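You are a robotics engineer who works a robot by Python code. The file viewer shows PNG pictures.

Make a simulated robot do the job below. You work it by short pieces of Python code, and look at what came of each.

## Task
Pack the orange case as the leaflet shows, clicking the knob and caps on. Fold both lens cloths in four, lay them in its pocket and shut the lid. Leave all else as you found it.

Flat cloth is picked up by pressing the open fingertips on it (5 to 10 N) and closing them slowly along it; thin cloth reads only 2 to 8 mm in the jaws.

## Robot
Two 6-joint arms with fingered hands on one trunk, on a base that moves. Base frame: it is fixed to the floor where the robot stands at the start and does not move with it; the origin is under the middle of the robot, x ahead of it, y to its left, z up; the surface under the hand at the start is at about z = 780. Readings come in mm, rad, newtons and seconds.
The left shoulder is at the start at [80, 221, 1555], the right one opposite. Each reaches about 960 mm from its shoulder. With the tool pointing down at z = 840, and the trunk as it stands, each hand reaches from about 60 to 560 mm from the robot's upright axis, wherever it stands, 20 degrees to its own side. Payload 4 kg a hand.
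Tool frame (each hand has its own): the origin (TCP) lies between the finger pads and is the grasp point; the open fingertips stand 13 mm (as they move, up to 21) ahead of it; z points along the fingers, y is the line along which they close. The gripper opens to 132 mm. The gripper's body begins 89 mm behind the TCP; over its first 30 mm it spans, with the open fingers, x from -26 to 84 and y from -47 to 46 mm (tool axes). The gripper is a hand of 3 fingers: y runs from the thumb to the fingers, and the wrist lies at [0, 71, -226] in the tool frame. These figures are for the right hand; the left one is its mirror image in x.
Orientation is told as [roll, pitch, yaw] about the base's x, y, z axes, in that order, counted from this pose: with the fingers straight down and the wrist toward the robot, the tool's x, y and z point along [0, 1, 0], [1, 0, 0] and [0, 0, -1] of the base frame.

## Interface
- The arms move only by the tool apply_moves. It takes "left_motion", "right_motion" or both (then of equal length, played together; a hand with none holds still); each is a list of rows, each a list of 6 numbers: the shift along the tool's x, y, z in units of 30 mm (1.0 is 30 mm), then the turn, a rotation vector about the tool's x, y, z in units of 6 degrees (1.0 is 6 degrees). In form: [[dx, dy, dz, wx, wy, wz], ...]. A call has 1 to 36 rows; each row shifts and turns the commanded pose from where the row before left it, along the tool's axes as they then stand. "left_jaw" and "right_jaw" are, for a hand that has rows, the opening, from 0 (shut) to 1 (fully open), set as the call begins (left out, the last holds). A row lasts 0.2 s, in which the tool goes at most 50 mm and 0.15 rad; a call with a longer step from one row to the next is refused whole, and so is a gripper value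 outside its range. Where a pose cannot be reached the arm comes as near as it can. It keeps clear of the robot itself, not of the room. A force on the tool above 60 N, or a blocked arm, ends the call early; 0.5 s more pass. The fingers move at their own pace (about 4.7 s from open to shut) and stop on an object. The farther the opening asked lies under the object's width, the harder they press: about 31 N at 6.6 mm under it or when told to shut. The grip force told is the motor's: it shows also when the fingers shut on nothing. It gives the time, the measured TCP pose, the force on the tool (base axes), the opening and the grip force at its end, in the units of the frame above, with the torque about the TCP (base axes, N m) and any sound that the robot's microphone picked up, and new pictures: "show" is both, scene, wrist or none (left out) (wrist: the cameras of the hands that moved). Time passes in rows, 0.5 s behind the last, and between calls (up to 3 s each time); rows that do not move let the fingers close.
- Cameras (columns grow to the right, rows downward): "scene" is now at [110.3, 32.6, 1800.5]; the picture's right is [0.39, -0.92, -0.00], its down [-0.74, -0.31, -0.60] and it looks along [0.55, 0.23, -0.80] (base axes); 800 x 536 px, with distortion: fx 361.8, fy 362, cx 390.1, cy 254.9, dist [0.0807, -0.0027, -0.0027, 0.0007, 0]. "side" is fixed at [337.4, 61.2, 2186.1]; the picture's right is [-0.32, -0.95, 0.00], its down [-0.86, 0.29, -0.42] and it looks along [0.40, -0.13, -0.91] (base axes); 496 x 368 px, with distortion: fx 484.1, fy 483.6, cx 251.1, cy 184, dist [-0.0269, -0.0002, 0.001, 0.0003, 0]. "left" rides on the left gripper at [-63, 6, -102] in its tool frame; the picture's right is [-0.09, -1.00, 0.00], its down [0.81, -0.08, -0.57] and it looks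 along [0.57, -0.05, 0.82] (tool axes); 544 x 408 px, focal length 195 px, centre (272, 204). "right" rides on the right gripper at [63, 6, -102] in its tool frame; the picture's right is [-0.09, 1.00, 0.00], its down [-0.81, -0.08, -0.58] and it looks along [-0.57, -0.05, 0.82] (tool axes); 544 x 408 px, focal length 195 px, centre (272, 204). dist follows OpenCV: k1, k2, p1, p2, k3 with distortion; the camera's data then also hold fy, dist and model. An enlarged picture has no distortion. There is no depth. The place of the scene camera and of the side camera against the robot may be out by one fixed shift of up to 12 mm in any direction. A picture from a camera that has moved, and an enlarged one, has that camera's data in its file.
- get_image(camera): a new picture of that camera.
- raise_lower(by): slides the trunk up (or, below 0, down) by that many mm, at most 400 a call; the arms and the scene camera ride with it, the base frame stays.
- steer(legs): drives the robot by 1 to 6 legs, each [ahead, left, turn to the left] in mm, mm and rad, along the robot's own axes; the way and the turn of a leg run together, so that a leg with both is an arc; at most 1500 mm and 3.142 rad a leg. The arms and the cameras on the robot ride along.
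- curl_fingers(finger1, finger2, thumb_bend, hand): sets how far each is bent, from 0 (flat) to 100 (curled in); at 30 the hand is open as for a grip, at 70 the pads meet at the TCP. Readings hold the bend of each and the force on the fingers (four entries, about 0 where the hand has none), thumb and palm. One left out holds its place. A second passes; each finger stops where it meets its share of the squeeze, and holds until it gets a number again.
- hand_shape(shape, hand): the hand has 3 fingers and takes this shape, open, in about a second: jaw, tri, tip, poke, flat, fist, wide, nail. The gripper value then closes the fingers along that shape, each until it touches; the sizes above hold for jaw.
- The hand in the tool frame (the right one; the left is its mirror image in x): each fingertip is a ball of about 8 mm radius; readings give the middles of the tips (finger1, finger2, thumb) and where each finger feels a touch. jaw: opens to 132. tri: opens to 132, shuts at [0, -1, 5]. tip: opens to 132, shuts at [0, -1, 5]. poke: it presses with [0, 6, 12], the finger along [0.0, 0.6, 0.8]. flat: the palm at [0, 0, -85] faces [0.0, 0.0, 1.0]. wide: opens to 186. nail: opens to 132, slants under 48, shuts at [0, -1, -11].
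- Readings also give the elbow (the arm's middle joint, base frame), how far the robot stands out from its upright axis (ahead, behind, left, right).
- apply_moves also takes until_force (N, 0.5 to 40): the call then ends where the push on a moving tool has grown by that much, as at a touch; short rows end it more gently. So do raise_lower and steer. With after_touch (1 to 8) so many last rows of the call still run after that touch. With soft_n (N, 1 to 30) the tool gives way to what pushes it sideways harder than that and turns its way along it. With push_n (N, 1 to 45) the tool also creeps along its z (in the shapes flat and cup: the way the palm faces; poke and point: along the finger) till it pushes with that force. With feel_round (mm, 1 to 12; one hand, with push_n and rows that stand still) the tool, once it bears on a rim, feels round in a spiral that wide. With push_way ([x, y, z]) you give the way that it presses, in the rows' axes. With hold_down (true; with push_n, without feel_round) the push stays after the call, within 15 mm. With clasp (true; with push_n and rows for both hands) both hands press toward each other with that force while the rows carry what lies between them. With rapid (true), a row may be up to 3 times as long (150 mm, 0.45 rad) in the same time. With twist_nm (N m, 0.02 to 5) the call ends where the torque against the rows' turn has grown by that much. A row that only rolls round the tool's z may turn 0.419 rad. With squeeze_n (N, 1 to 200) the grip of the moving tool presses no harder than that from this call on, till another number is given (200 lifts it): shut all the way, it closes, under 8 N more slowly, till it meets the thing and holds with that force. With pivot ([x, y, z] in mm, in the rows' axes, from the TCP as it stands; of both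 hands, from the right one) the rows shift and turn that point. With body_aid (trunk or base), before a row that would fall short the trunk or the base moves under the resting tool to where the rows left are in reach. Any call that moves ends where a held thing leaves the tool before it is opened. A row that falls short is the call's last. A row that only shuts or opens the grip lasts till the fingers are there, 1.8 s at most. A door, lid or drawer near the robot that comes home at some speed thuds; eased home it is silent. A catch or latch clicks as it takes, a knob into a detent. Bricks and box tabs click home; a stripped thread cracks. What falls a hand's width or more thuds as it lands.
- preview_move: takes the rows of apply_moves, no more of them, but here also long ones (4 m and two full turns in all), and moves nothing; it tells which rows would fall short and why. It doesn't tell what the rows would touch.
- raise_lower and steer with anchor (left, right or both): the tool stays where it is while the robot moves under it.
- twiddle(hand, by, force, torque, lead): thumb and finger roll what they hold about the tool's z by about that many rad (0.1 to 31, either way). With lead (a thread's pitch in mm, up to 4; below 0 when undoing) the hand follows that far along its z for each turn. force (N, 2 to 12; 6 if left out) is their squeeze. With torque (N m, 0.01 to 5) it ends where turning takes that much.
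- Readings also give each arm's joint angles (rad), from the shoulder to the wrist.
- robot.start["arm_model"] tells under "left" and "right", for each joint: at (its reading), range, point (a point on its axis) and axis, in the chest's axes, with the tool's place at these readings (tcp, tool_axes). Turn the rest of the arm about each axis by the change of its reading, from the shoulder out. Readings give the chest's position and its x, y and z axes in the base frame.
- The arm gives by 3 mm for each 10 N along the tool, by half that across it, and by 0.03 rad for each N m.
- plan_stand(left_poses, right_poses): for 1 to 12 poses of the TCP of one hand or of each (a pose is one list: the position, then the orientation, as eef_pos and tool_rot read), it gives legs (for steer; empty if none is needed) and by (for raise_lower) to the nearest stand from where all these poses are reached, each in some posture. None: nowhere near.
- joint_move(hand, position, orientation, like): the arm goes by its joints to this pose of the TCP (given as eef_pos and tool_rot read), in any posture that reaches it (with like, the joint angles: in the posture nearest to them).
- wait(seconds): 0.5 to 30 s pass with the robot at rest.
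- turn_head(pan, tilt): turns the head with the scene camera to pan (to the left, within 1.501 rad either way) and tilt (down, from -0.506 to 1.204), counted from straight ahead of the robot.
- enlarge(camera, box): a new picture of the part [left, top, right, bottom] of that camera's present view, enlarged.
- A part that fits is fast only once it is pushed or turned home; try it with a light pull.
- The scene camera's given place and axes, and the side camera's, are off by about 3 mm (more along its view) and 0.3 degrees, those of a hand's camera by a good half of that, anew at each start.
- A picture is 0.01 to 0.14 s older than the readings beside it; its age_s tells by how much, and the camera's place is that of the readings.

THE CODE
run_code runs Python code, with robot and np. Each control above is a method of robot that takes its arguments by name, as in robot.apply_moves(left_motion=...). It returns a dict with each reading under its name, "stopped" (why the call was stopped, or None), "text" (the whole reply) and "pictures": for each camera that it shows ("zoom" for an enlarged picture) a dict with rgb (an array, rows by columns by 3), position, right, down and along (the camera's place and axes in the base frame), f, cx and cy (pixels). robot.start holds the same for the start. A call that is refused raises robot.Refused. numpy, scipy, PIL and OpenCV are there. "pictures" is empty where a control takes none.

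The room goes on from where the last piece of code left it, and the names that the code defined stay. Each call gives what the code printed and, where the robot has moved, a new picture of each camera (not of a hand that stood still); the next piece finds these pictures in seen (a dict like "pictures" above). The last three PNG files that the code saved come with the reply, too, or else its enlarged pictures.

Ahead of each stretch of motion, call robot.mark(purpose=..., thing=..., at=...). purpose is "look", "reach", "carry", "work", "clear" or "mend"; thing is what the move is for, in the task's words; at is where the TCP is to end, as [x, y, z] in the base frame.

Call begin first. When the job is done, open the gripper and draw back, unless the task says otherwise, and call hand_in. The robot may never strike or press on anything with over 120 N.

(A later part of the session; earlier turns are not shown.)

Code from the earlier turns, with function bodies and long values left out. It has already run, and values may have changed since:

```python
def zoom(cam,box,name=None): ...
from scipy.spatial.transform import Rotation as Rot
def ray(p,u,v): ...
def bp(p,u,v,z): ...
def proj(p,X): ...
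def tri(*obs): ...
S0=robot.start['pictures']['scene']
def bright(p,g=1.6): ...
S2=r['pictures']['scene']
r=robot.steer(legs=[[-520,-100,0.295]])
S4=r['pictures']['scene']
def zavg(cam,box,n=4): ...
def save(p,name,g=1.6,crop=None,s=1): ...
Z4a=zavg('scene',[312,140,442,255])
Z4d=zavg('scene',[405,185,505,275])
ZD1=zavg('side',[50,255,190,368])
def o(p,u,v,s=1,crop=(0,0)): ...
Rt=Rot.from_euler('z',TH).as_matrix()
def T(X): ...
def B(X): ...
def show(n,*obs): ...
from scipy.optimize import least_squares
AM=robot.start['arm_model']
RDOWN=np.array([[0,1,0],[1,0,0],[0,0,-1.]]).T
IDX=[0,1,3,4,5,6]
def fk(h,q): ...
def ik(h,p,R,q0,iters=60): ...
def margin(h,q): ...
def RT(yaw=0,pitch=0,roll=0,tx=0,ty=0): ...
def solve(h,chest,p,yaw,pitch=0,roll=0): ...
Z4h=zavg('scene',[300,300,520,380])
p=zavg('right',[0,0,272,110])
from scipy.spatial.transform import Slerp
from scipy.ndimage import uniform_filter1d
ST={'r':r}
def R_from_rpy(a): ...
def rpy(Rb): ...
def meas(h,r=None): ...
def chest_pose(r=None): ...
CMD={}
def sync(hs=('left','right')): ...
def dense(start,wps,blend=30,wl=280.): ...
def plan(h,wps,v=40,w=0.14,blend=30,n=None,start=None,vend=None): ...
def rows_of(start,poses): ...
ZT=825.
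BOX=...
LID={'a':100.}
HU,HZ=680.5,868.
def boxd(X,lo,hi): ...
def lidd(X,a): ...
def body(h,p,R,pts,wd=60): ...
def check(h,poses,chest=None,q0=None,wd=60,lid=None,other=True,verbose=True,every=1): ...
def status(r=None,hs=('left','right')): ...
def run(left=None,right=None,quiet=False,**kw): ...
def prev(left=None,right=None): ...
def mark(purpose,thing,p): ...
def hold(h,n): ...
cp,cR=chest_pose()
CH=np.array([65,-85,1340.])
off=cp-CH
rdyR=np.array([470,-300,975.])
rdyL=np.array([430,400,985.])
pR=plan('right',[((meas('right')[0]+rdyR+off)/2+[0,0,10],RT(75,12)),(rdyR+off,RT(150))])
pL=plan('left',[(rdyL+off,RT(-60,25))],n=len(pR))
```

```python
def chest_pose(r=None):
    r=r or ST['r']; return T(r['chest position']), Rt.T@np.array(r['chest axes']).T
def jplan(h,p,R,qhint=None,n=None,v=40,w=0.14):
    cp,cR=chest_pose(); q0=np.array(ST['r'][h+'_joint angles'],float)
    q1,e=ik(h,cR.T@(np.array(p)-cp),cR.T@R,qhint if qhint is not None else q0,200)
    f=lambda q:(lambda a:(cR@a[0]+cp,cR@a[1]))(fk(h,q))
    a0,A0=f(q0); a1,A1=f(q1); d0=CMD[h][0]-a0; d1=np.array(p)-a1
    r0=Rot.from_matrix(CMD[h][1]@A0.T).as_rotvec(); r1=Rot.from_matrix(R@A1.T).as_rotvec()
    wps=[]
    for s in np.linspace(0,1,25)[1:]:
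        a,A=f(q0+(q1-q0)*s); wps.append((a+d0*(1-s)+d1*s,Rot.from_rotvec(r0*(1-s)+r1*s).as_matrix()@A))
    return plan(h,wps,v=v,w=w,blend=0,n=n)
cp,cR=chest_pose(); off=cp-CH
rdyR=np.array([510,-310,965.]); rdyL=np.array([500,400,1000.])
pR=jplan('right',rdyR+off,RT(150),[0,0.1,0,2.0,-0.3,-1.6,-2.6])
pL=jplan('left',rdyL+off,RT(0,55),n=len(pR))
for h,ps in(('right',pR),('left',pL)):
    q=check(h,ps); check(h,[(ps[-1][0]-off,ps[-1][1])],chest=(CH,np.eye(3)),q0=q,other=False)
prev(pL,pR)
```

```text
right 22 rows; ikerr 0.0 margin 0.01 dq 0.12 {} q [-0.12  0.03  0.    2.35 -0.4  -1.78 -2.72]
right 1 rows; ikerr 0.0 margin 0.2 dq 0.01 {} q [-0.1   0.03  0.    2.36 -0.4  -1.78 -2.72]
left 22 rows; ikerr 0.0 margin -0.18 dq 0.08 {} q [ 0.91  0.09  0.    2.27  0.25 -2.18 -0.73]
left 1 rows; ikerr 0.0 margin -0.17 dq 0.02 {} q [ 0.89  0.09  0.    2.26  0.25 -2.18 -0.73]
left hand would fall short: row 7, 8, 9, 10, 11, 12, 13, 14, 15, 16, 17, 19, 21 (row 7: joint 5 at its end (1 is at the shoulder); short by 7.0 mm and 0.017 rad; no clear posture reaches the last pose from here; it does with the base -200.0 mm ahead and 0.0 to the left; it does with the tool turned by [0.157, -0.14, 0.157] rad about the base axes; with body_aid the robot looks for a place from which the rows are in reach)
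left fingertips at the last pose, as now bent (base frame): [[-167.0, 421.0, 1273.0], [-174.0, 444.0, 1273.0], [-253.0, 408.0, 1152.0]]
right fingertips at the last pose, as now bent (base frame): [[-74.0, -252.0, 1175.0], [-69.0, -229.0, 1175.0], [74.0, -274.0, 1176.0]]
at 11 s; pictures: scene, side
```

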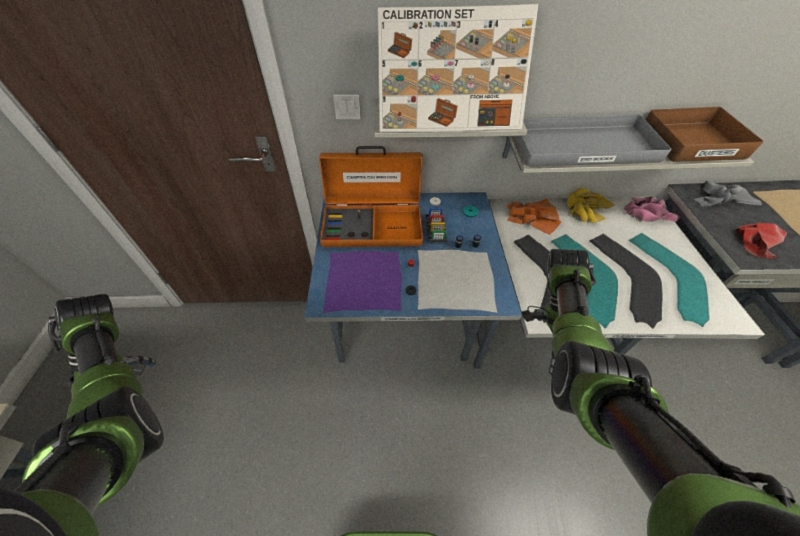

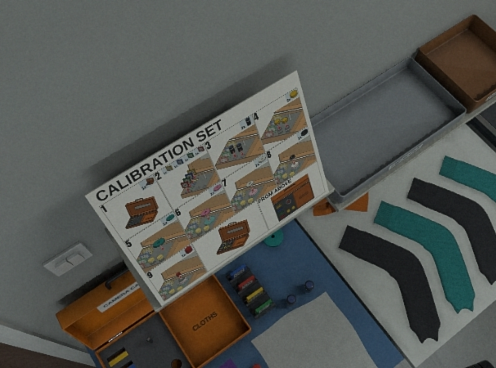

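```python
def handle(a,rad=213.,m=25.):
    a=np.radians(a); return np.array([HU-rad*np.cos(a)+m*np.sin(a),0,HZ+rad*np.sin(a)+m*np.cos(a)])
for CHt in ([65,-85,1340.],[65,-85,1400.]):
    CHt=np.array(CHt); print(CHt)
    for h,vv in (('left',45),('right',30)):
        for a,pt in((100,80),(70,85),(40,80),(0,65)):
            print(a,end=' ');check(h,[(handle(a)+[0,vv,0],RT(0,pt))],chest=(CHt,np.eye(3)),q0=[0,0.3,0,1.5,0,-1.2,0],other=False,lid=a,wd=20)
    for p in ([745,50,845],[745,170,845],[745,-100,845]):
        check('left',[(np.array(p),RT(-115))],chest=(CHt,np.eye(3)),q0=[0,0.7,0,1.0,-0.6,-1.4,-1.8],other=False,lid=0)
    for p in ([641,177,875],[641,177,920],[650,-215,875],[650,-215,920],[535,-215,920]):
        check('right',[(np.array(p),RT(180))],chest=(CHt,np.eye(3)),q0=[-0.5,0.7,0,1.0,-0.4,-1.2,-2.5],other=False,wd=20)
rdyL=np.array([560,400,940.])
pL=jplan('left',rdyL+off,RT(0,70),n=len(pR)); q=check('left',pL)
prev(pL,pR)
```

```text
[  65.  -85. 1340.]
100 left 1 rows; ikerr 0.0 margin 0.4 dq 0.57 {'shelf': (9, 'wrist'), 'leaflet': (36, 'wrist'), 'lid': (-2, 'finger')} q [-0.23  0.22  0.    2.07 -0.14 -1.61  0.17]
70 left 1 rows; ikerr 0.0 margin 0.18 dq 0.89 {'lid': (11, 'finger')} q [-0.32 -0.08  0.    2.39 -0.22 -1.55  0.24]
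40 left 1 rows; ikerr 0.0 margin 0.04 dq 1.03 {'lid': (25, 'finger')} q [-0.46 -0.38  0.    2.53 -0.29 -1.51  0.38]
0 left 1 rows; ikerr 0.0 margin 0.18 dq 0.88 {'table': (44, 'finger'), 'lid': (26, 'finger')} q [-0.54 -0.55  0.    2.38 -0.22 -1.45  0.52]
100 right 1 rows; ikerr 0.0 margin 0.43 dq 0.71 {'shelf': (4, 'wrist'), 'leaflet': (30, 'wrist'), 'lid': (-2, 'finger')} q [-0.71  0.49  0.    1.66 -0.43 -1.58  0.58]
70 right 1 rows; ikerr 0.0 margin 0.36 dq 0.89 {'lid': (11, 'finger')} q [-0.89  0.27  0.    1.95 -0.58 -1.65  0.67]
40 right 1 rows; ikerr 0.0 margin 0.26 dq 1.07 {'lid': (25, 'finger')} q [-1.07  0.11  0.    2.06 -0.61 -1.75  0.83]
0 right 1 rows; ikerr 0.0 margin 0.27 dq 1.15 {'table': (44, 'finger'), 'lid': (26, 'finger')} q [-1.15 -0.    0.    1.94 -0.4  -1.73  1.04]
left 1 rows; ikerr 0.0 margin 0.44 dq 0.25 {'wall': (16, 'palm'), 'table': (43, 'finger'), 'case': (25, 'finger'), 'lid': (18, 'cam')} q [-0.25  0.62  0.    1.09 -0.68 -1.57 -1.8 ]
left 1 rows; ikerr 0.0 margin 0.53 dq 0.2 {'wall': (16, 'palm'), 'table': (43, 'finger'), 'case': (25, 'finger'), 'lid': (18, 'cam')} q [-0.05  0.56  0.    1.2  -0.64 -1.48 -1.99]
left 1 rows; ikerr 0.0 margin 0.44 dq 0.48 {'wall': (16, 'palm'), 'table': (43, 'finger'), 'case': (25, 'finger'), 'lid': (18, 'cam')} q [-0.48  0.85  0.    0.67 -0.7  -1.57 -1.51]
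right 1 rows; ikerr 0.0 margin 0.77 dq 0.34 {'case': (31, 'finger'), 'lid': (4, 'finger')} q [-0.84  0.83  0.    0.8  -0.54 -1.18 -2.2 ]
right 1 rows; ikerr 0.0 margin 0.71 dq 0.34 {'lid': (12, 'finger')} q [-0.84  0.84  0.    0.92 -0.52 -1.29 -2.27]
right 1 rows; ikerr 0.0 margin 0.05 dq 0.79 {'shelf': (44, 'wrist'), 'case': (44, 'finger'), 'lid': (29, 'palm')} q [-0.21  0.23  0.    1.79 -0.14 -1.34 -2.95]
right 1 rows; ikerr 0.0 margin 0.03 dq 0.87 {'shelf': (0, 'wrist'), 'leaflet': (26, 'wrist'), 'lid': (33, 'palm')} q [-0.21  0.28  0.    1.87 -0.13 -1.46 -2.97]
right 1 rows; ikerr 0.0 margin 0.08 dq 1.22 {} q [-0.28  0.01  0.    2.22 -0.18 -1.55 -2.92]
[  65.  -85. 1400.]
100 left 1 rows; ikerr 0.0 margin 0.57 dq 0.48 {'shelf': (9, 'wrist'), 'leaflet': (36, 'wrist'), 'lid': (-2, 'finger')} q [-0.23  0.14  0.    1.98 -0.15 -1.44  0.19]
70 left 1 rows; ikerr 0.0 margin 0.29 dq 0.78 {'lid': (11, 'finger')} q [-0.32 -0.17  0.    2.28 -0.23 -1.35  0.28]
40 left 1 rows; ikerr 0.0 margin 0.18 dq 0.89 {'lid': (25, 'finger')} q [-0.46 -0.45  0.    2.39 -0.3  -1.3   0.44]
0 left 1 rows; ikerr 0.0 margin 0.35 dq 0.86 {'table': (44, 'finger'), 'lid': (26, 'finger')} q [-0.54 -0.56  0.    2.21 -0.23 -1.28  0.56]
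100 right 1 rows; ikerr 0.0 margin 0.56 dq 0.71 {'shelf': (4, 'wrist'), 'leaflet': (30, 'wrist'), 'lid': (-2, 'finger')} q [-0.71  0.42  0.    1.57 -0.43 -1.45  0.64]
70 right 1 rows; ikerr 0.0 margin 0.5 dq 0.89 {'lid': (11, 'finger')} q [-0.89  0.2   0.    1.85 -0.58 -1.51  0.76]
40 right 1 rows; ikerr 0.0 margin 0.4 dq 1.07 {'lid': (25, 'finger')} q [-1.07  0.05  0.    1.94 -0.6  -1.61  0.93]
0 right 1 rows; ikerr 0.0 margin 0.43 dq 1.15 {'table': (44, 'finger'), 'lid': (26, 'finger')} q [-1.15 -0.03  0.    1.79 -0.39 -1.57  1.11]
left 1 rows; ikerr 0.0 margin 0.58 dq 0.25 {'wall': (16, 'palm'), 'table': (43, 'finger'), 'case': (25, 'finger'), 'lid': (18, 'cam')} q [-0.25  0.63  0.    0.9  -0.69 -1.43 -1.69]
left 1 rows; ikerr 0.0 margin 0.67 dq 0.14 {'wall': (16, 'palm'), 'table': (43, 'finger'), 'case': (25, 'finger'), 'lid': (18, 'cam')} q [-0.05  0.56  0.    1.02 -0.66 -1.34 -1.88]
left 1 rows; ikerr 0.043 margin 0.15 dq 0.81 {'wall': (16, 'palm'), 'table': (43, 'finger'), 'shelf': (-2, 'forearm'), 'leaflet': (25, 'forearm'), 'case': (25, 'finger'), 'lid': (18, 'cam')} q [-0.48  1.01  0.    0.19 -0.72 -1.32 -1.3 ]
right 1 rows; ikerr 0.0 margin 0.47 dq 0.49 {'case': (31, 'finger'), 'lid': (4, 'finger')} q [-0.84  0.89  0.    0.51 -0.61 -0.99 -2.06]
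right 1 rows; ikerr 0.0 margin 0.71 dq 0.34 {'lid': (12, 'finger')} q [-0.84  0.84  0.    0.75 -0.55 -1.14 -2.18]
right 1 rows; ikerr 0.0 margin 0.07 dq 0.66 {'shelf': (44, 'wrist'), 'case': (44, 'finger'), 'lid': (29, 'palm')} q [-0.21  0.19  0.    1.66 -0.14 -1.18 -2.93]
right 1 rows; ikerr 0.0 margin 0.06 dq 0.76 {'shelf': (0, 'wrist'), 'leaflet': (26, 'wrist'), 'lid': (33, 'palm')} q [-0.21  0.22  0.    1.76 -0.14 -1.3  -2.95]
right 1 rows; ikerr 0.0 margin 0.11 dq 1.1 {} q [-0.28 -0.06  0.    2.1  -0.18 -1.37 -2.89]
left 22 rows; ikerr 0.0 margin 0.09 dq 0.07 {} q [ 0.87 -0.03  0.    2.06  0.39 -1.67 -0.75]
every row is in reach
left fingertips at the last pose, as now bent (base frame): [[-125.0, 434.0, 1224.0], [-132.0, 457.0, 1224.0], [-178.0, 431.0, 1084.0]]
right fingertips at the last pose, as now bent (base frame): [[-74.0, -252.0, 1175.0], [-69.0, -229.0, 1175.0], [74.0, -274.0, 1176.0]]
at 11 s; pictures: scene, side
```

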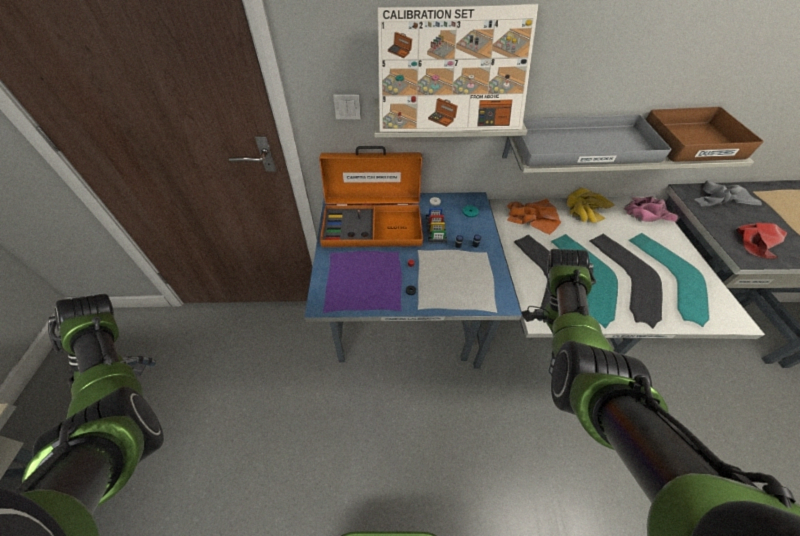

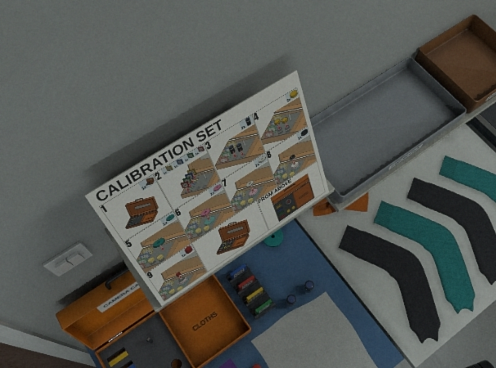

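```python
CH=np.array([58,-100,1350.])
mark('reach','yellow plate',rdyR)
r=run(pL,pR,left_jaw=0.3,right_jaw=0.2)
r=robot.raise_lower(by=float(CH[2]-r['chest position'][2])); ST['r']=r; sync(); status()
cp,cR=chest_pose(); d=cR.T@(CH-cp); print(cp,d, r['robot x, y, heading'], r['stands out'])
print(r['right_fingertips'],r['left_fingertips'])
```

```text
left at [ -23.19  463.67 1155.9 ] cmd-err [-0.02 -0.38  0.8 ] [0.1  0.21 0.15] F [ 5.37 -0.9  -1.7 ] w 38.8 g 0.1
right at [ -73.96 -245.81 1180.3 ] cmd-err [-0.79  0.14  0.2 ] [-0.01  0.21  0.  ] F [-0.12 -0.38 -0.2 ] w 25.2 g 0.1
t 16.8 chest z 1555.1 stopped: None ["left joints allow a turn about the tool's z of: [1.745, -4.014]", "right joints allow a turn about the tool's z of: [0.524, -0.349]"]
left at [-23.   463.61 951.5 ] cmd-err [0. 0. 0.] [0. 0. 0.] F [ 4.85 -1.58 -1.7 ] w 38.8 g 0.1
right at [ -74.06 -245.79  976.1 ] cmd-err [0. 0. 0.] [0. 0. 0.] F [ 0.07 -0.12  0.1 ] w 25.2 g 0.1
t 19.8 chest z 1349.5 stopped: None []
[-519.01  -20.59 1349.5 ] [577.92 -72.57   1.52] [-495.7, -171.6, 0.284] [520.0, 290.0, 540.0, 300.0]
[[12.1, 20.5, 5.6], [-12.1, 20.7, 5.0], [0.1, -21.3, 3.6]] [[-11.9, 28.2, 6.3], [12.1, 28.1, 4.5], [-0.5, -28.9, 4.1]]
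at 20 s; pictures: scene, right, left, side
```

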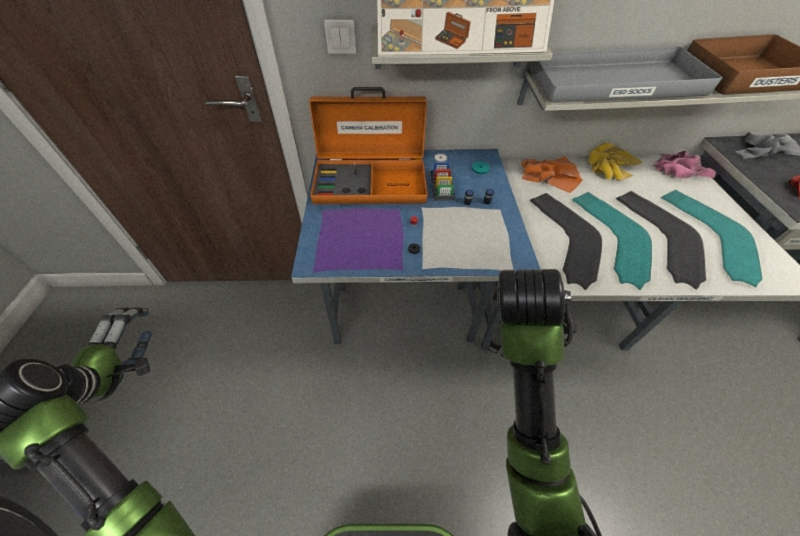

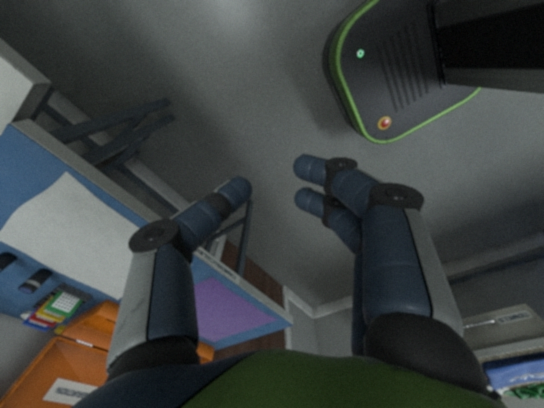

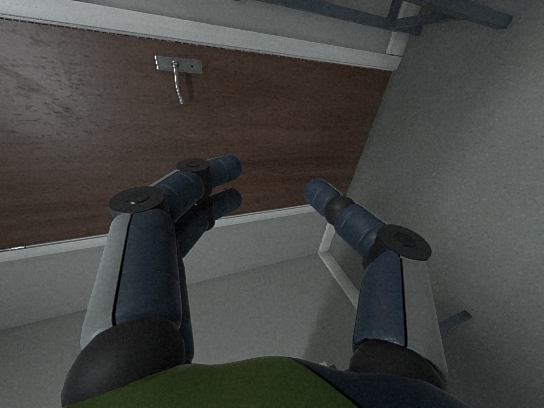

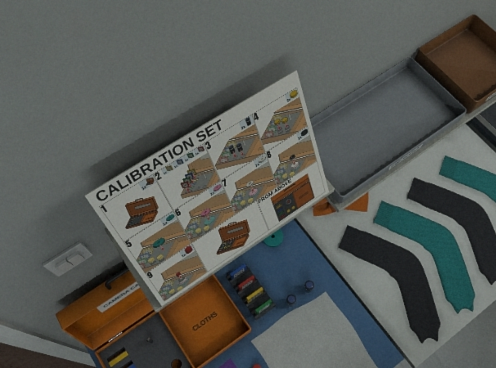

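```python
S5=seen['scene']
Z5a=zavg('scene',[300,80,440,215]); Z5b=zavg('scene',[405,140,505,230])
RH=seen['right']; LH=seen['left']
def cam_tool(h,p,r=None):
    pt,R=meas(h,r); q=dict(p); 
    q['position']=R.T@(T(p['position'])-pt)
    for k in('right','down','along'): q[k]=R.T@T(p[k])
    return q
RT_=cam_tool('right',RH); print({k:RT_[k] for k in('position','right','down','along')})
def onx(p,u,v,x):
    o_,d=ray(p,u,v); return o_+d*(x-o_[0])/d[0]
for n,(u,v,x) in dict(knuckle2=(398,198,22),knuckle3=(341,164,21),tip=(306,167,12),thumbk=(156,236,10),thumbtip=(238,189,0)).items(): print(n,onx(RT_,u,v,x))
print(proj(RT_,ST['r']['right_fingertips']))
mark('reach','yellow plate',rdyR)
r=robot.steer(legs=[[578,-76,0.011]]); ST['r']=r; sync(); status()
cp,cR=chest_pose(); print(cp, r['robot x, y, heading'])
```

```text
{'position': array([  62.64,    6.42, -101.96]), 'right': array([-0.09,  1.  ,  0.  ]), 'down': array([-0.81, -0.08, -0.57]), 'along': array([-0.57, -0.05,  0.82])}
knuckle2 [ 22.    45.86 -46.12]
knuckle3 [ 21.    36.13 -13.18]
tip [12.   22.    6.07]
thumbk [ 10.   -46.9  -43.32]
thumbtip [  0.   -21.72   7.5 ]
[[303.59 167.4 ]
 [304.07 201.39]
 [237.74 191.97]]
left at [544.84 392.45 951.3 ] cmd-err [0. 0. 0.] [0. 0. 0.] F [ 5.94 -0.76 -1.5 ] w 38.8 g 0.0
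right at [ 503.67 -317.76  975.9 ] cmd-err [0. 0. 0.] [0. 0. 0.] F [-0.05 -0.51 -0.4 ] w 25.2 g 0.1
t 23.5 chest z 1349.9 stopped: None []
[  55.52  -98.29 1349.9 ] [80.7, -78.0, 0.296]
at 23 s; pictures: scene, right, left, side, 101_zoom.png, 102_zoom.png, 103_zoom.png
```

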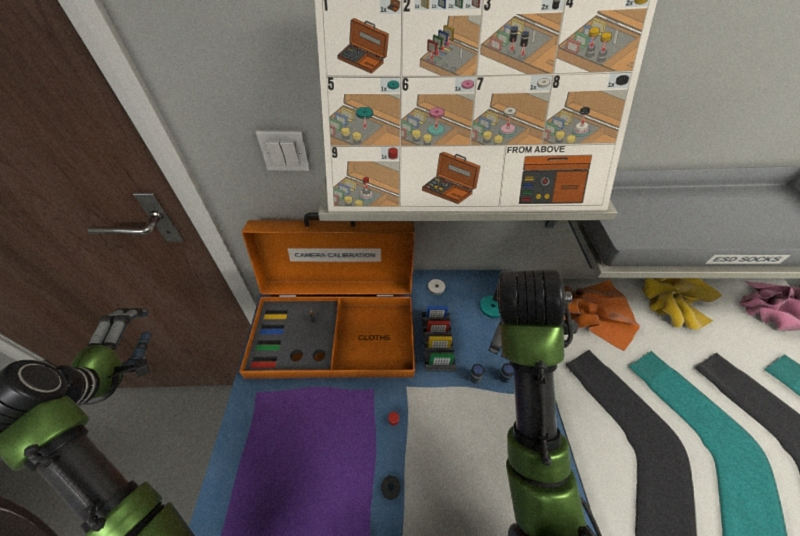

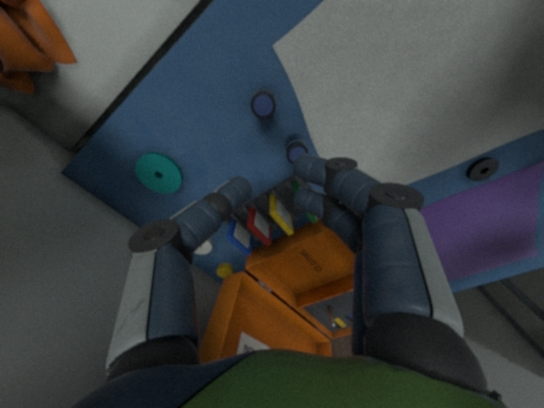

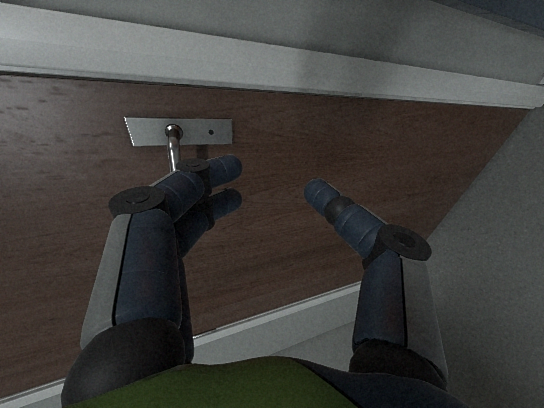

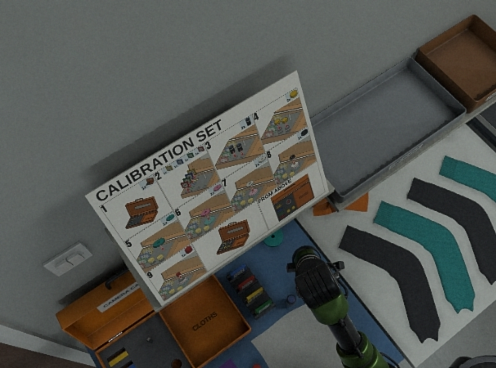

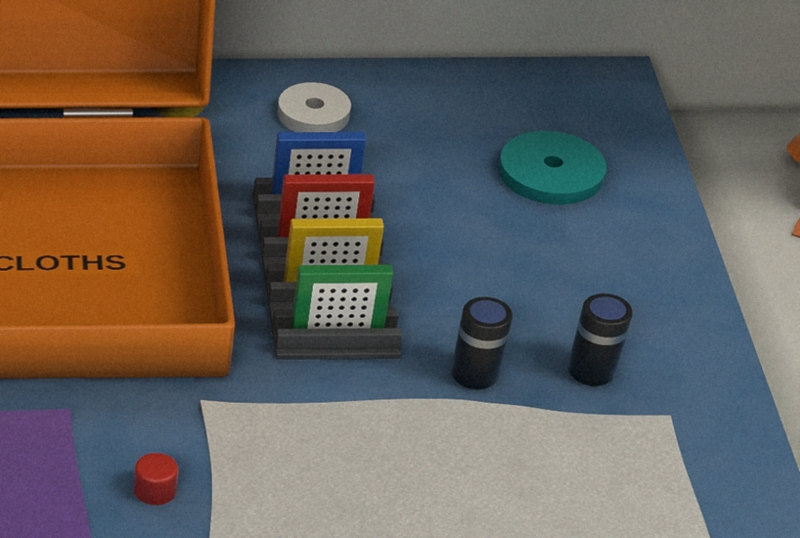

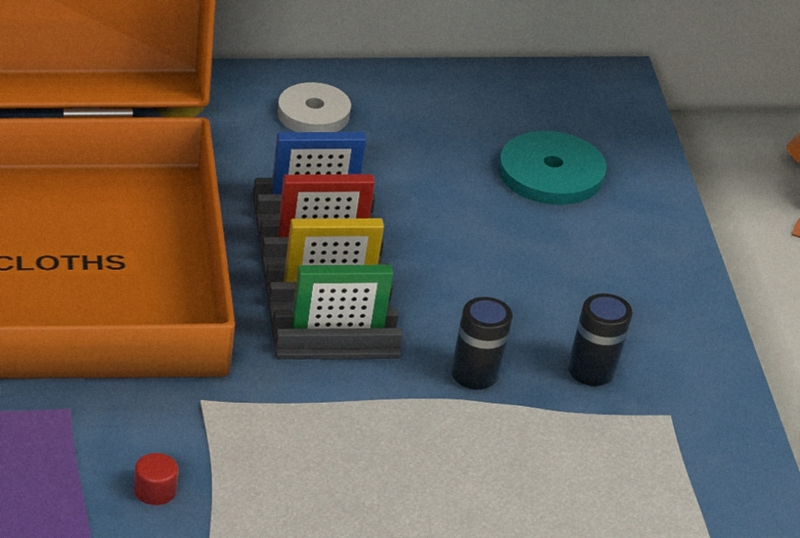

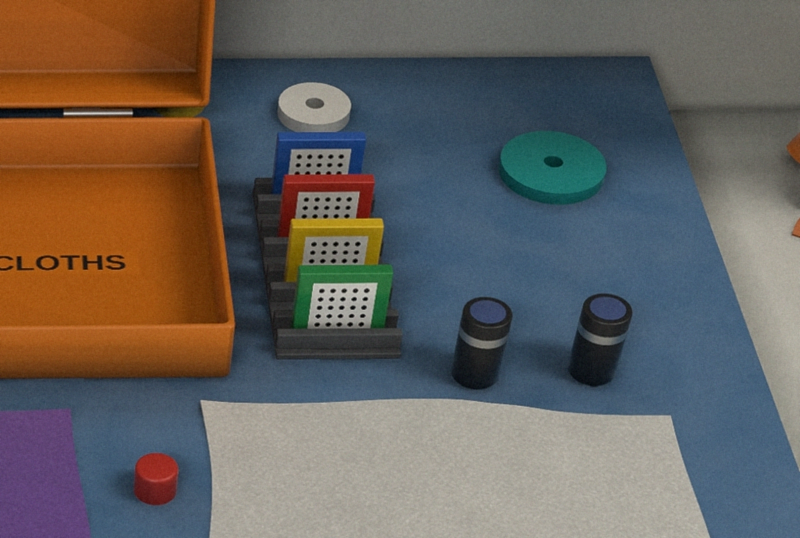

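```python
S6=seen['scene']; RH6=seen['right']
Z6a=zavg('scene',[235,285,365,385]); save(Z6a,'a.png',1.8,s=1.5)
Z6b=zavg('scene',[395,268,535,388]); save(Z6b,'b.png',1.8,s=1.5)
Z6c=zavg('right',[190,170,370,340]); save(Z6c,'c.png',1.8,s=2)
Z6d=zavg('scene',[235,200,425,320]); Z6e=zavg('right',[110,70,320,230])
ZD4=zavg('side',[205,255,295,325])
```

```text
at 23 s; pictures: a.png, b.png, c.png
```

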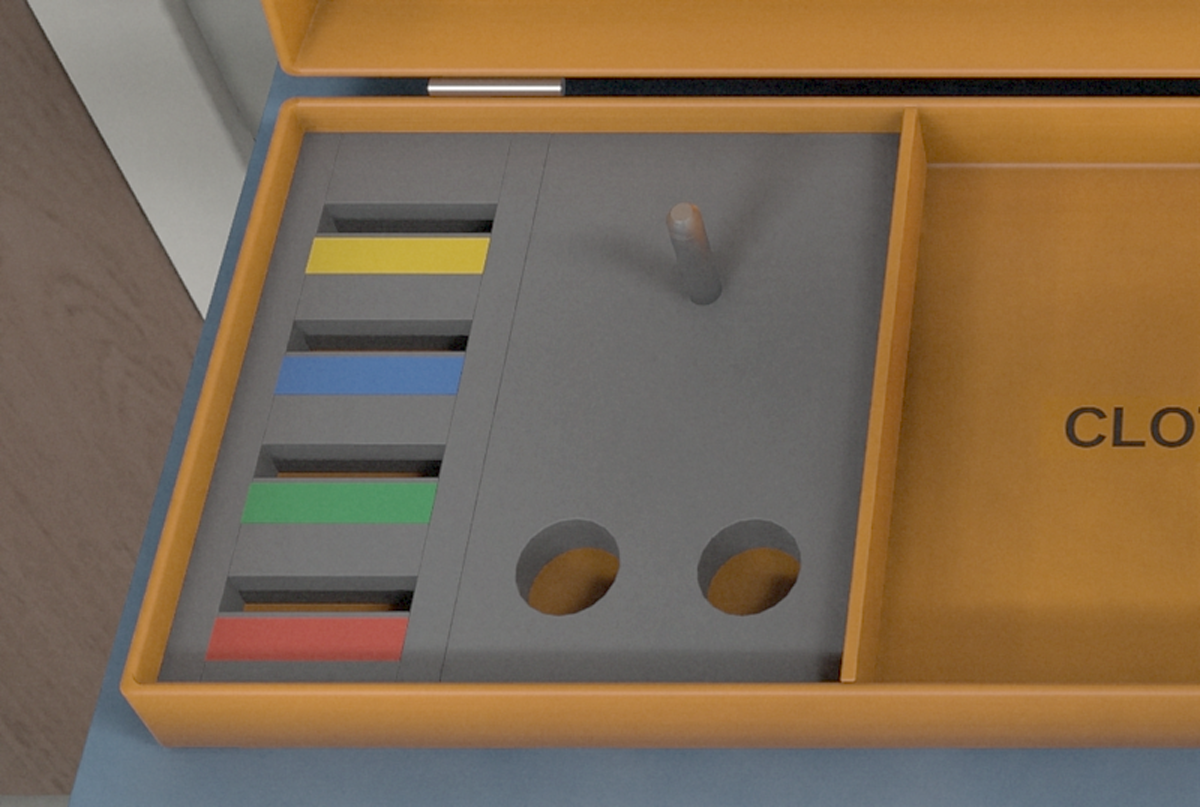

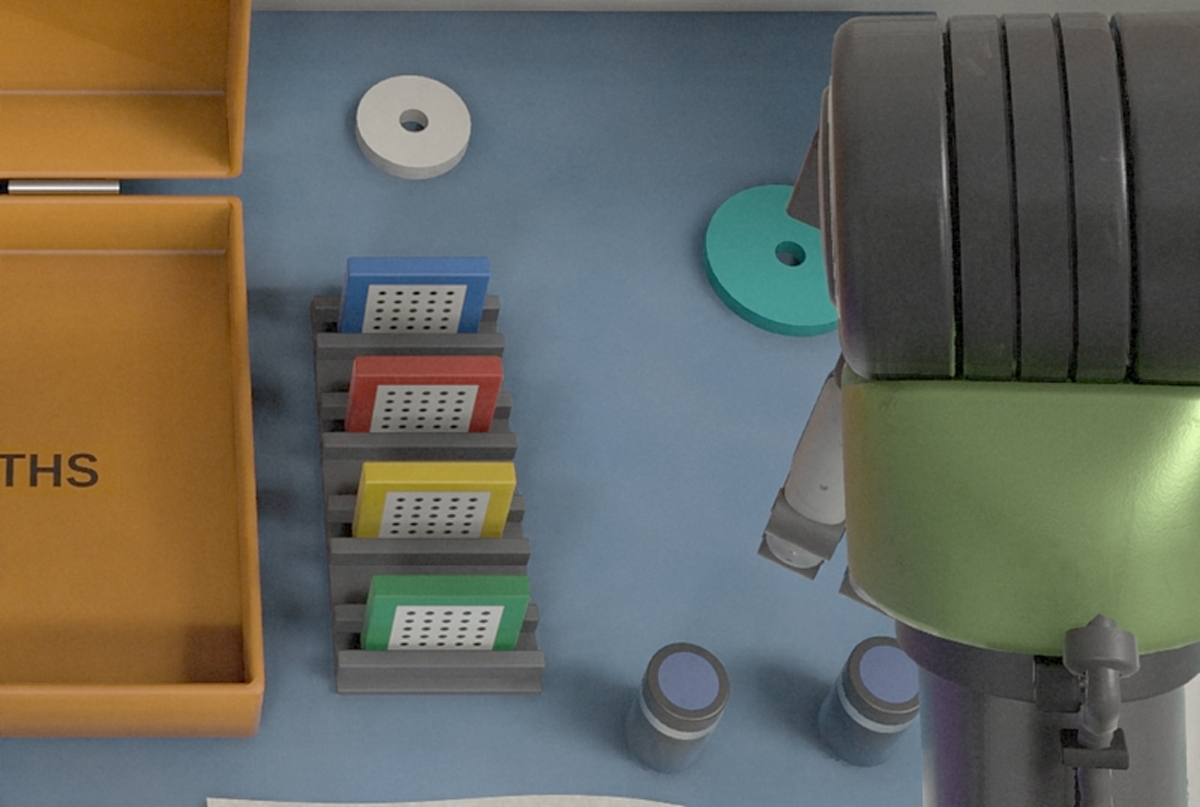

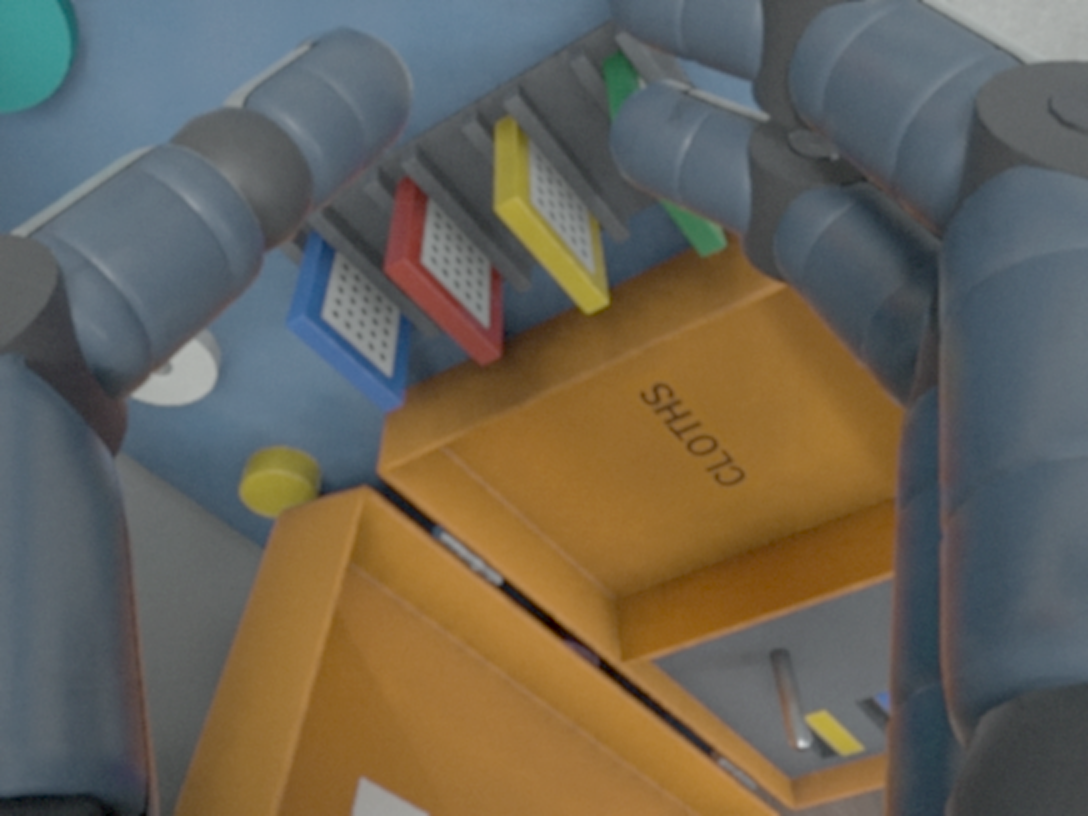

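```python
save(Z6e,'a.png',1.8,s=2); save(ZD4,'b.png',1.8,s=2); save(Z5a,'c.png',1.8,s=2)
```

```text
at 23 s; pictures: a.png, b.png, c.png
```

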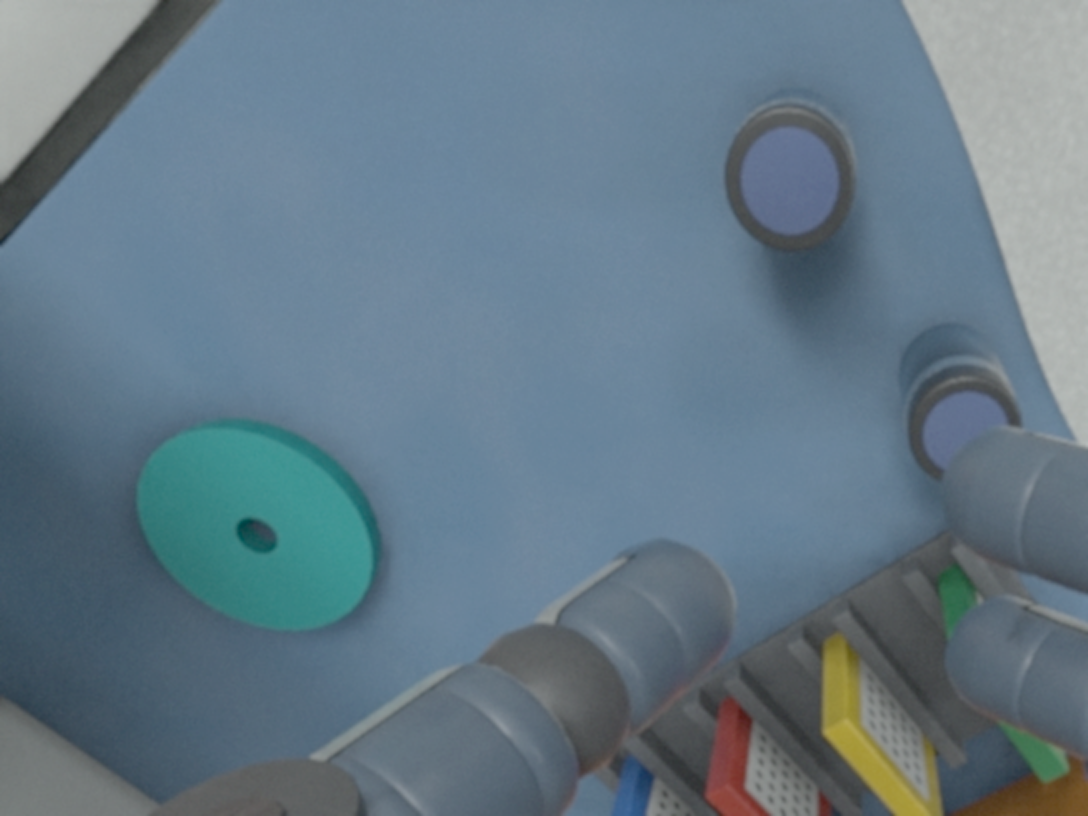

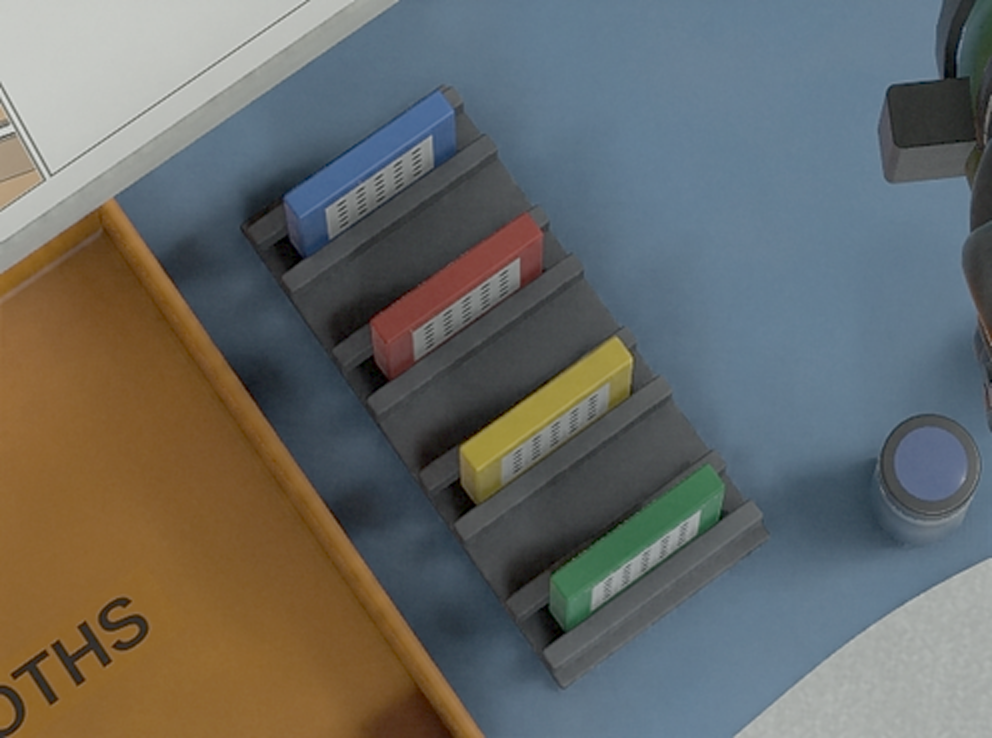

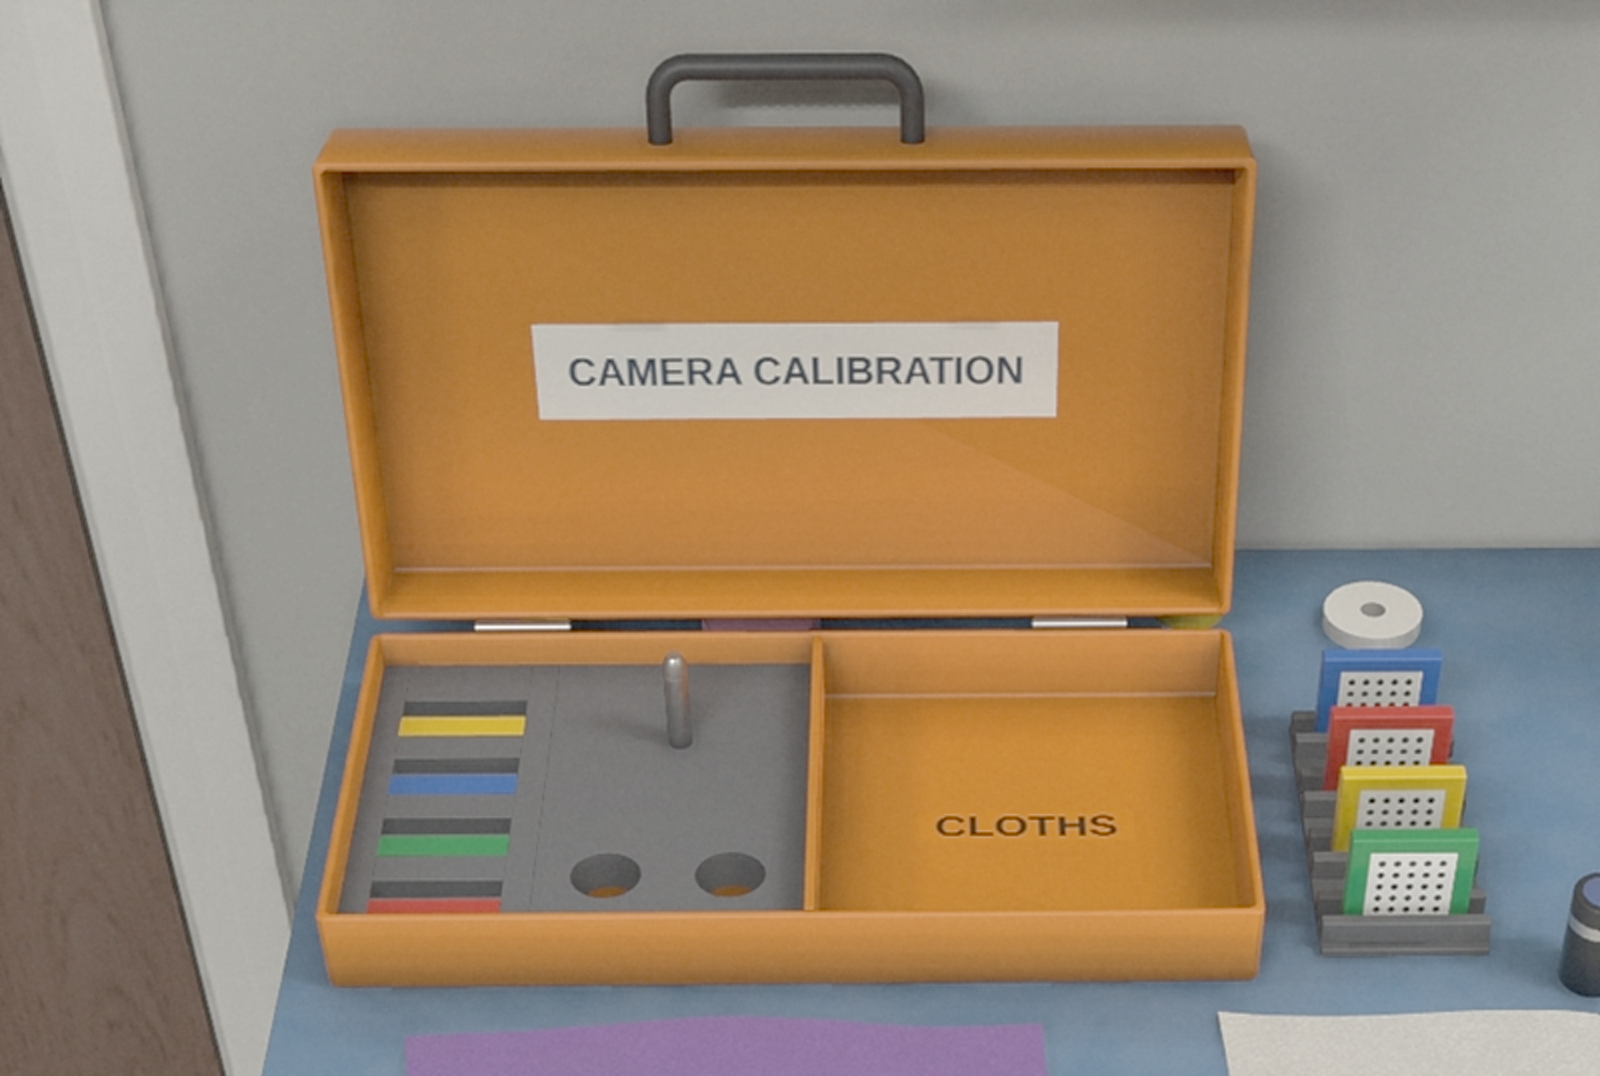

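```python
OBS=[]   # (point name, picture, u, v, camera name, stand)
def add(cam,stand,p,s,crop=(0,0),**pts):
    for n,(u,v) in pts.items():
        _,uu,vv=o(p,u,v,s,crop); OBS.append((n,p,uu,vv,cam,stand))
add('scene',1,Z6b,1.5,bBL=(349,257),bBR=(489,257),bFL=(347,275),bFR=(490,274),rBL=(354,357),rBR=(503,356),rFL=(352,375),rFR=(504,374),yBL=(363,462),yBR=(515,461),yFL=(360,482),yFR=(516,481),gBL=(372,576),gBR=(528,575),gFL=(369,597),gFR=(530,596),white=(413,120),teal=(790,254),lensL=(687,681),hRl=(8,186),hRr=(120,186))
add('side',1,ZD4,2,bBL=(283,197),bFL=(297,219),bBR=(440,89),bFR=(455,109),rBL=(369,322),rFL=(383,345),rBR=(528,211),rFR=(543,231),yBL=(460,448),yFL=(476,472),yBR=(617,335),yFR=(633,357),gBL=(550,577),gFL=(565,600),gBR=(708,463),gFR=(725,485),lensL=(930,464))
add('right',1,Z6c,2,yBR=(495,210),yFR=(522,200),yBL=(587,315),yFL=(610,302),rBR=(385,268),rFR=(413,259),rBL=(482,365),rFL=(502,356),bBR=(288,324),bFR=(318,316),bBL=(385,412),bFL=(405,403),post=(804,745),lyFR=(826,710),lyFL=(864,750),hRl=(501,582),hRr=(433,532))
add('right',1,Z6e,2,teal=(256,535),lensR=(790,180),lensL=(966,433))
add('scene',0,Z4d,1.5,bBL=(372,207),bBR=(489,206),rBL=(379,270),rBR=(499,269),yBL=(388,337),yBR=(510,336),gBL=(397,406),gBR=(521,404),white=(425,142),teal=(741,230),lensR=(803,465),lensL=(645,471),hRl=(88,170),hRr=(180,169),knob=(209,685),tabBR=(875,67))
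add('scene',0,Z5a,2,bBL=(1323,650),bBR=(1441,649),rBL=(1331,707),rBR=(1453,705),yBL=(1341,767),yBR=(1466,765),gBL=(1351,830),gBR=(1478,828),white=(1373,609),post=(674,658),lyFL=(398,737),lyFR=(524,735),hRl=(1032,622),hRr=(1127,621),holeL=(605,875),holeR=(730,874),hLl=(475,626),hLr=(571,625),lgFL=(376,856),lgFR=(508,854),footL=(659,139),footR=(912,138))
add('scene',0,Z5b,1,teal=(553,161),lensR=(607,309),lensL=(488,312),knob=(157,466),tabBR=(650,57))
add('scene',1,Z6a,1.5,post=(682,213),lyFL=(305,273),lyFR=(484,273),holeL=(568,567),holeR=(749,567),hLl=(428,88),hLr=(563,88),lgFL=(241,523),lgFR=(430,522))
add('scene',0,Z4a,1.5,post=(470,487),lyFL=(255,541),lyFR=(353,539),holeL=(417,661),holeR=(512,660),hLl=(314,451),hLr=(388,450),footL=(459,101),footR=(653,100))
add('side',1,ZD1,2,post=(682,547),lyFL=(437,726),lyFR=(551,647),holeR=(863,705),hLl=(425,559),hLr=(512,503),footL=(430,212))
add('scene',1,Z6b,1.5,tabBR=(936,13))
CAMS=['scene','side','right','left']; SIG={'scene':(7,0.3),'side':(7,0.3),'right':(1.5,0.17),'left':(1.5,0.17)}
CAL={c:np.zeros(6) for c in CAMS}; ODO={0:np.zeros(3),1:np.zeros(3)}
def fix(p,cam,stand=1,cal=None,odo=None):
    "picture with corrected camera data, in table axes"
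    c=(cal or CAL)[cam]; q=dict(p)
    A=np.array([p['right'],p['down'],p['along']],float).T
    U_,_,V_=np.linalg.svd(A); A=Rt.T@U_@V_
    pos=T(p['position'])+A@c[:3]; A=A@Rot.from_rotvec(np.radians(c[3:])).as_matrix()
    d=(odo or ODO)[stand]
    if d.any():
        Rz=Rot.from_euler('z',d[2]).as_matrix(); pos=Rz@pos+[d[0],d[1],0]; A=Rz@A
    q['position']=pos; q['right'],q['down'],q['along']=A.T; return q
PT={}; KNOWN={}
def bundle(verbose=True):
    names=sorted({ob[0] for ob in OBS if sum(x[0]==ob[0] for x in OBS)>1 or ob[0] in KNOWN})
    obs=[ob for ob in OBS if ob[0] in names]
    X0=[KNOWN[n][0] if n in KNOWN else tri(*[(fix(p,c,s),u,v) for m,p,u,v,c,s in obs if m==n])[0] for n in names]
    pics={}
    for i,(n,p,u,v,c,s) in enumerate(obs):
        o_,d=ray(p,u,v); A=np.array([p['right'],p['down'],p['along']]); d=A@d
        pics.setdefault(id(p),(p,c,s,[]))[3].append((i,names.index(n),d[0]/d[2],d[1]/d[2]))
    def res(x):
        cal={c:x[6*i:6*i+6] for i,c in enumerate(CAMS)}; odo={0:x[24:27]*[1,1,1e-3],1:np.zeros(3)}; X=x[27:].reshape(-1,3)
        out=np.zeros((len(obs),2))
        for p,c,s,l in pics.values():
            q=fix(p,c,s,cal,odo); l=np.array(l); D=X[l[:,1].astype(int)]-q['position']; z=D@q['along']
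            sig=np.hypot(1.3/p['f'],(0.35 if c in('left','right') else 0.15)/z)
            out[l[:,0].astype(int)]=np.c_[D@q['right']/z-l[:,2],D@q['down']/z-l[:,3]]/sig[:,None]
        pr=[np.r_[cal[c][:3]/SIG[c][0],cal[c][3:]/SIG[c][1]] for c in CAMS]+[x[24:27]/[2,2,2]]
        pr+=[(X[names.index(n)]-k[0])/k[1] for n,k in KNOWN.items() if n in names]
        return np.r_[out.ravel(),np.concatenate(pr)]
    s=least_squares(res,np.r_[np.concatenate([CAL[c] for c in CAMS]),ODO[0]*[1,1,1e3],np.ravel(X0)],loss='soft_l1',f_scale=2)
    for i,c in enumerate(CAMS): CAL[c]=s.x[6*i:6*i+6]
    ODO[0]=s.x[24:27]*[1,1,1e-3]
    for n,X in zip(names,s.x[27:].reshape(-1,3)): PT[n]=X
    e=np.linalg.norm(res(s.x)[:2*len(obs)].reshape(-1,2),axis=1)
    print(CAL,ODO[0]*[1,1,1e3],'rms',np.sqrt((e**2).mean()).round(2),[(obs[i][0],obs[i][4],e[i].round(1)) for i in np.argsort(-e)[:5]])
    if verbose:
        for n in names: print(n,PT[n].round(1),end='; ')
bundle()
```

```text
{'scene': array([ 1.14,  5.11, -3.42, -0.15, -0.06, -0.1 ]), 'side': array([ 1.76,  0.59,  3.52, -0.03,  0.11, -0.05]), 'right': array([-0.15,  0.32,  0.  , -0.01, -0.02,  0.04]), 'left': array([ 0.,  0.,  0.,  0., -0.,  0.])} [-1.36  0.41 -0.13] rms 0.64 [('bFR', 'right', np.float64(4.3)), ('rFR', 'right', np.float64(2.2)), ('bFR', 'side', np.float64(1.4)), ('yBL', 'right', np.float64(1.2)), ('hRr', 'scene', np.float64(1.2))]
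bBL [ 642.7 -186.8  867.1]; bBR [ 642.3 -236.6  867.6]; bFL [ 635.6 -186.2  866.7]; bFR [ 634.5 -236.   868.7]; footL [ 739.3   84.5 1041.3]; footR [ 738.7  -16.  1041.5]; gBL [ 522.1 -186.8  867. ]; gBR [ 522.1 -236.8  867.7]; gFL [ 515.6 -186.1  865.6]; gFR [ 515.1 -236.8  867.4]; hLl [679.7 174.8 855.8]; hLr [678.9 133.6 856.6]; hRl [680.4 -65.6 855.9]; hRr [ 683.6 -106.7  853.2]; holeL [530.5 109.8 840.3]; holeR [531.2  59.8 839.5]; knob [ 404.1 -106.5  832.9]; lensL [ 490.  -284.2  861.1]; lensR [ 493.  -348.2  860.4]; lgFL [543.4 203.3 840.3]; lgFR [543.4 150.2 841. ]; lyFL [623.9 203.9 839.9]; lyFR [623.9 150.7 840.2]; post [618.1  83.9 882.5]; rBL [ 602.6 -186.4  867. ]; rBR [ 602.4 -237.   867.6]; rFL [ 595.7 -185.6  866.4]; rFR [ 594.7 -236.5  868.8]; tabBR [ 794.3 -441.4  816.6]; teal [ 672.5 -357.5  825. ]; white [ 732.9 -221.5  825.7]; yBL [ 562.4 -186.7  867.3]; yBR [ 562.5 -236.9  867.7]; yFL [ 555.2 -186.   866.5]; yFR [ 554.6 -236.3  869.4];
at 23 s; pictures: none, as the robot has not moved
```

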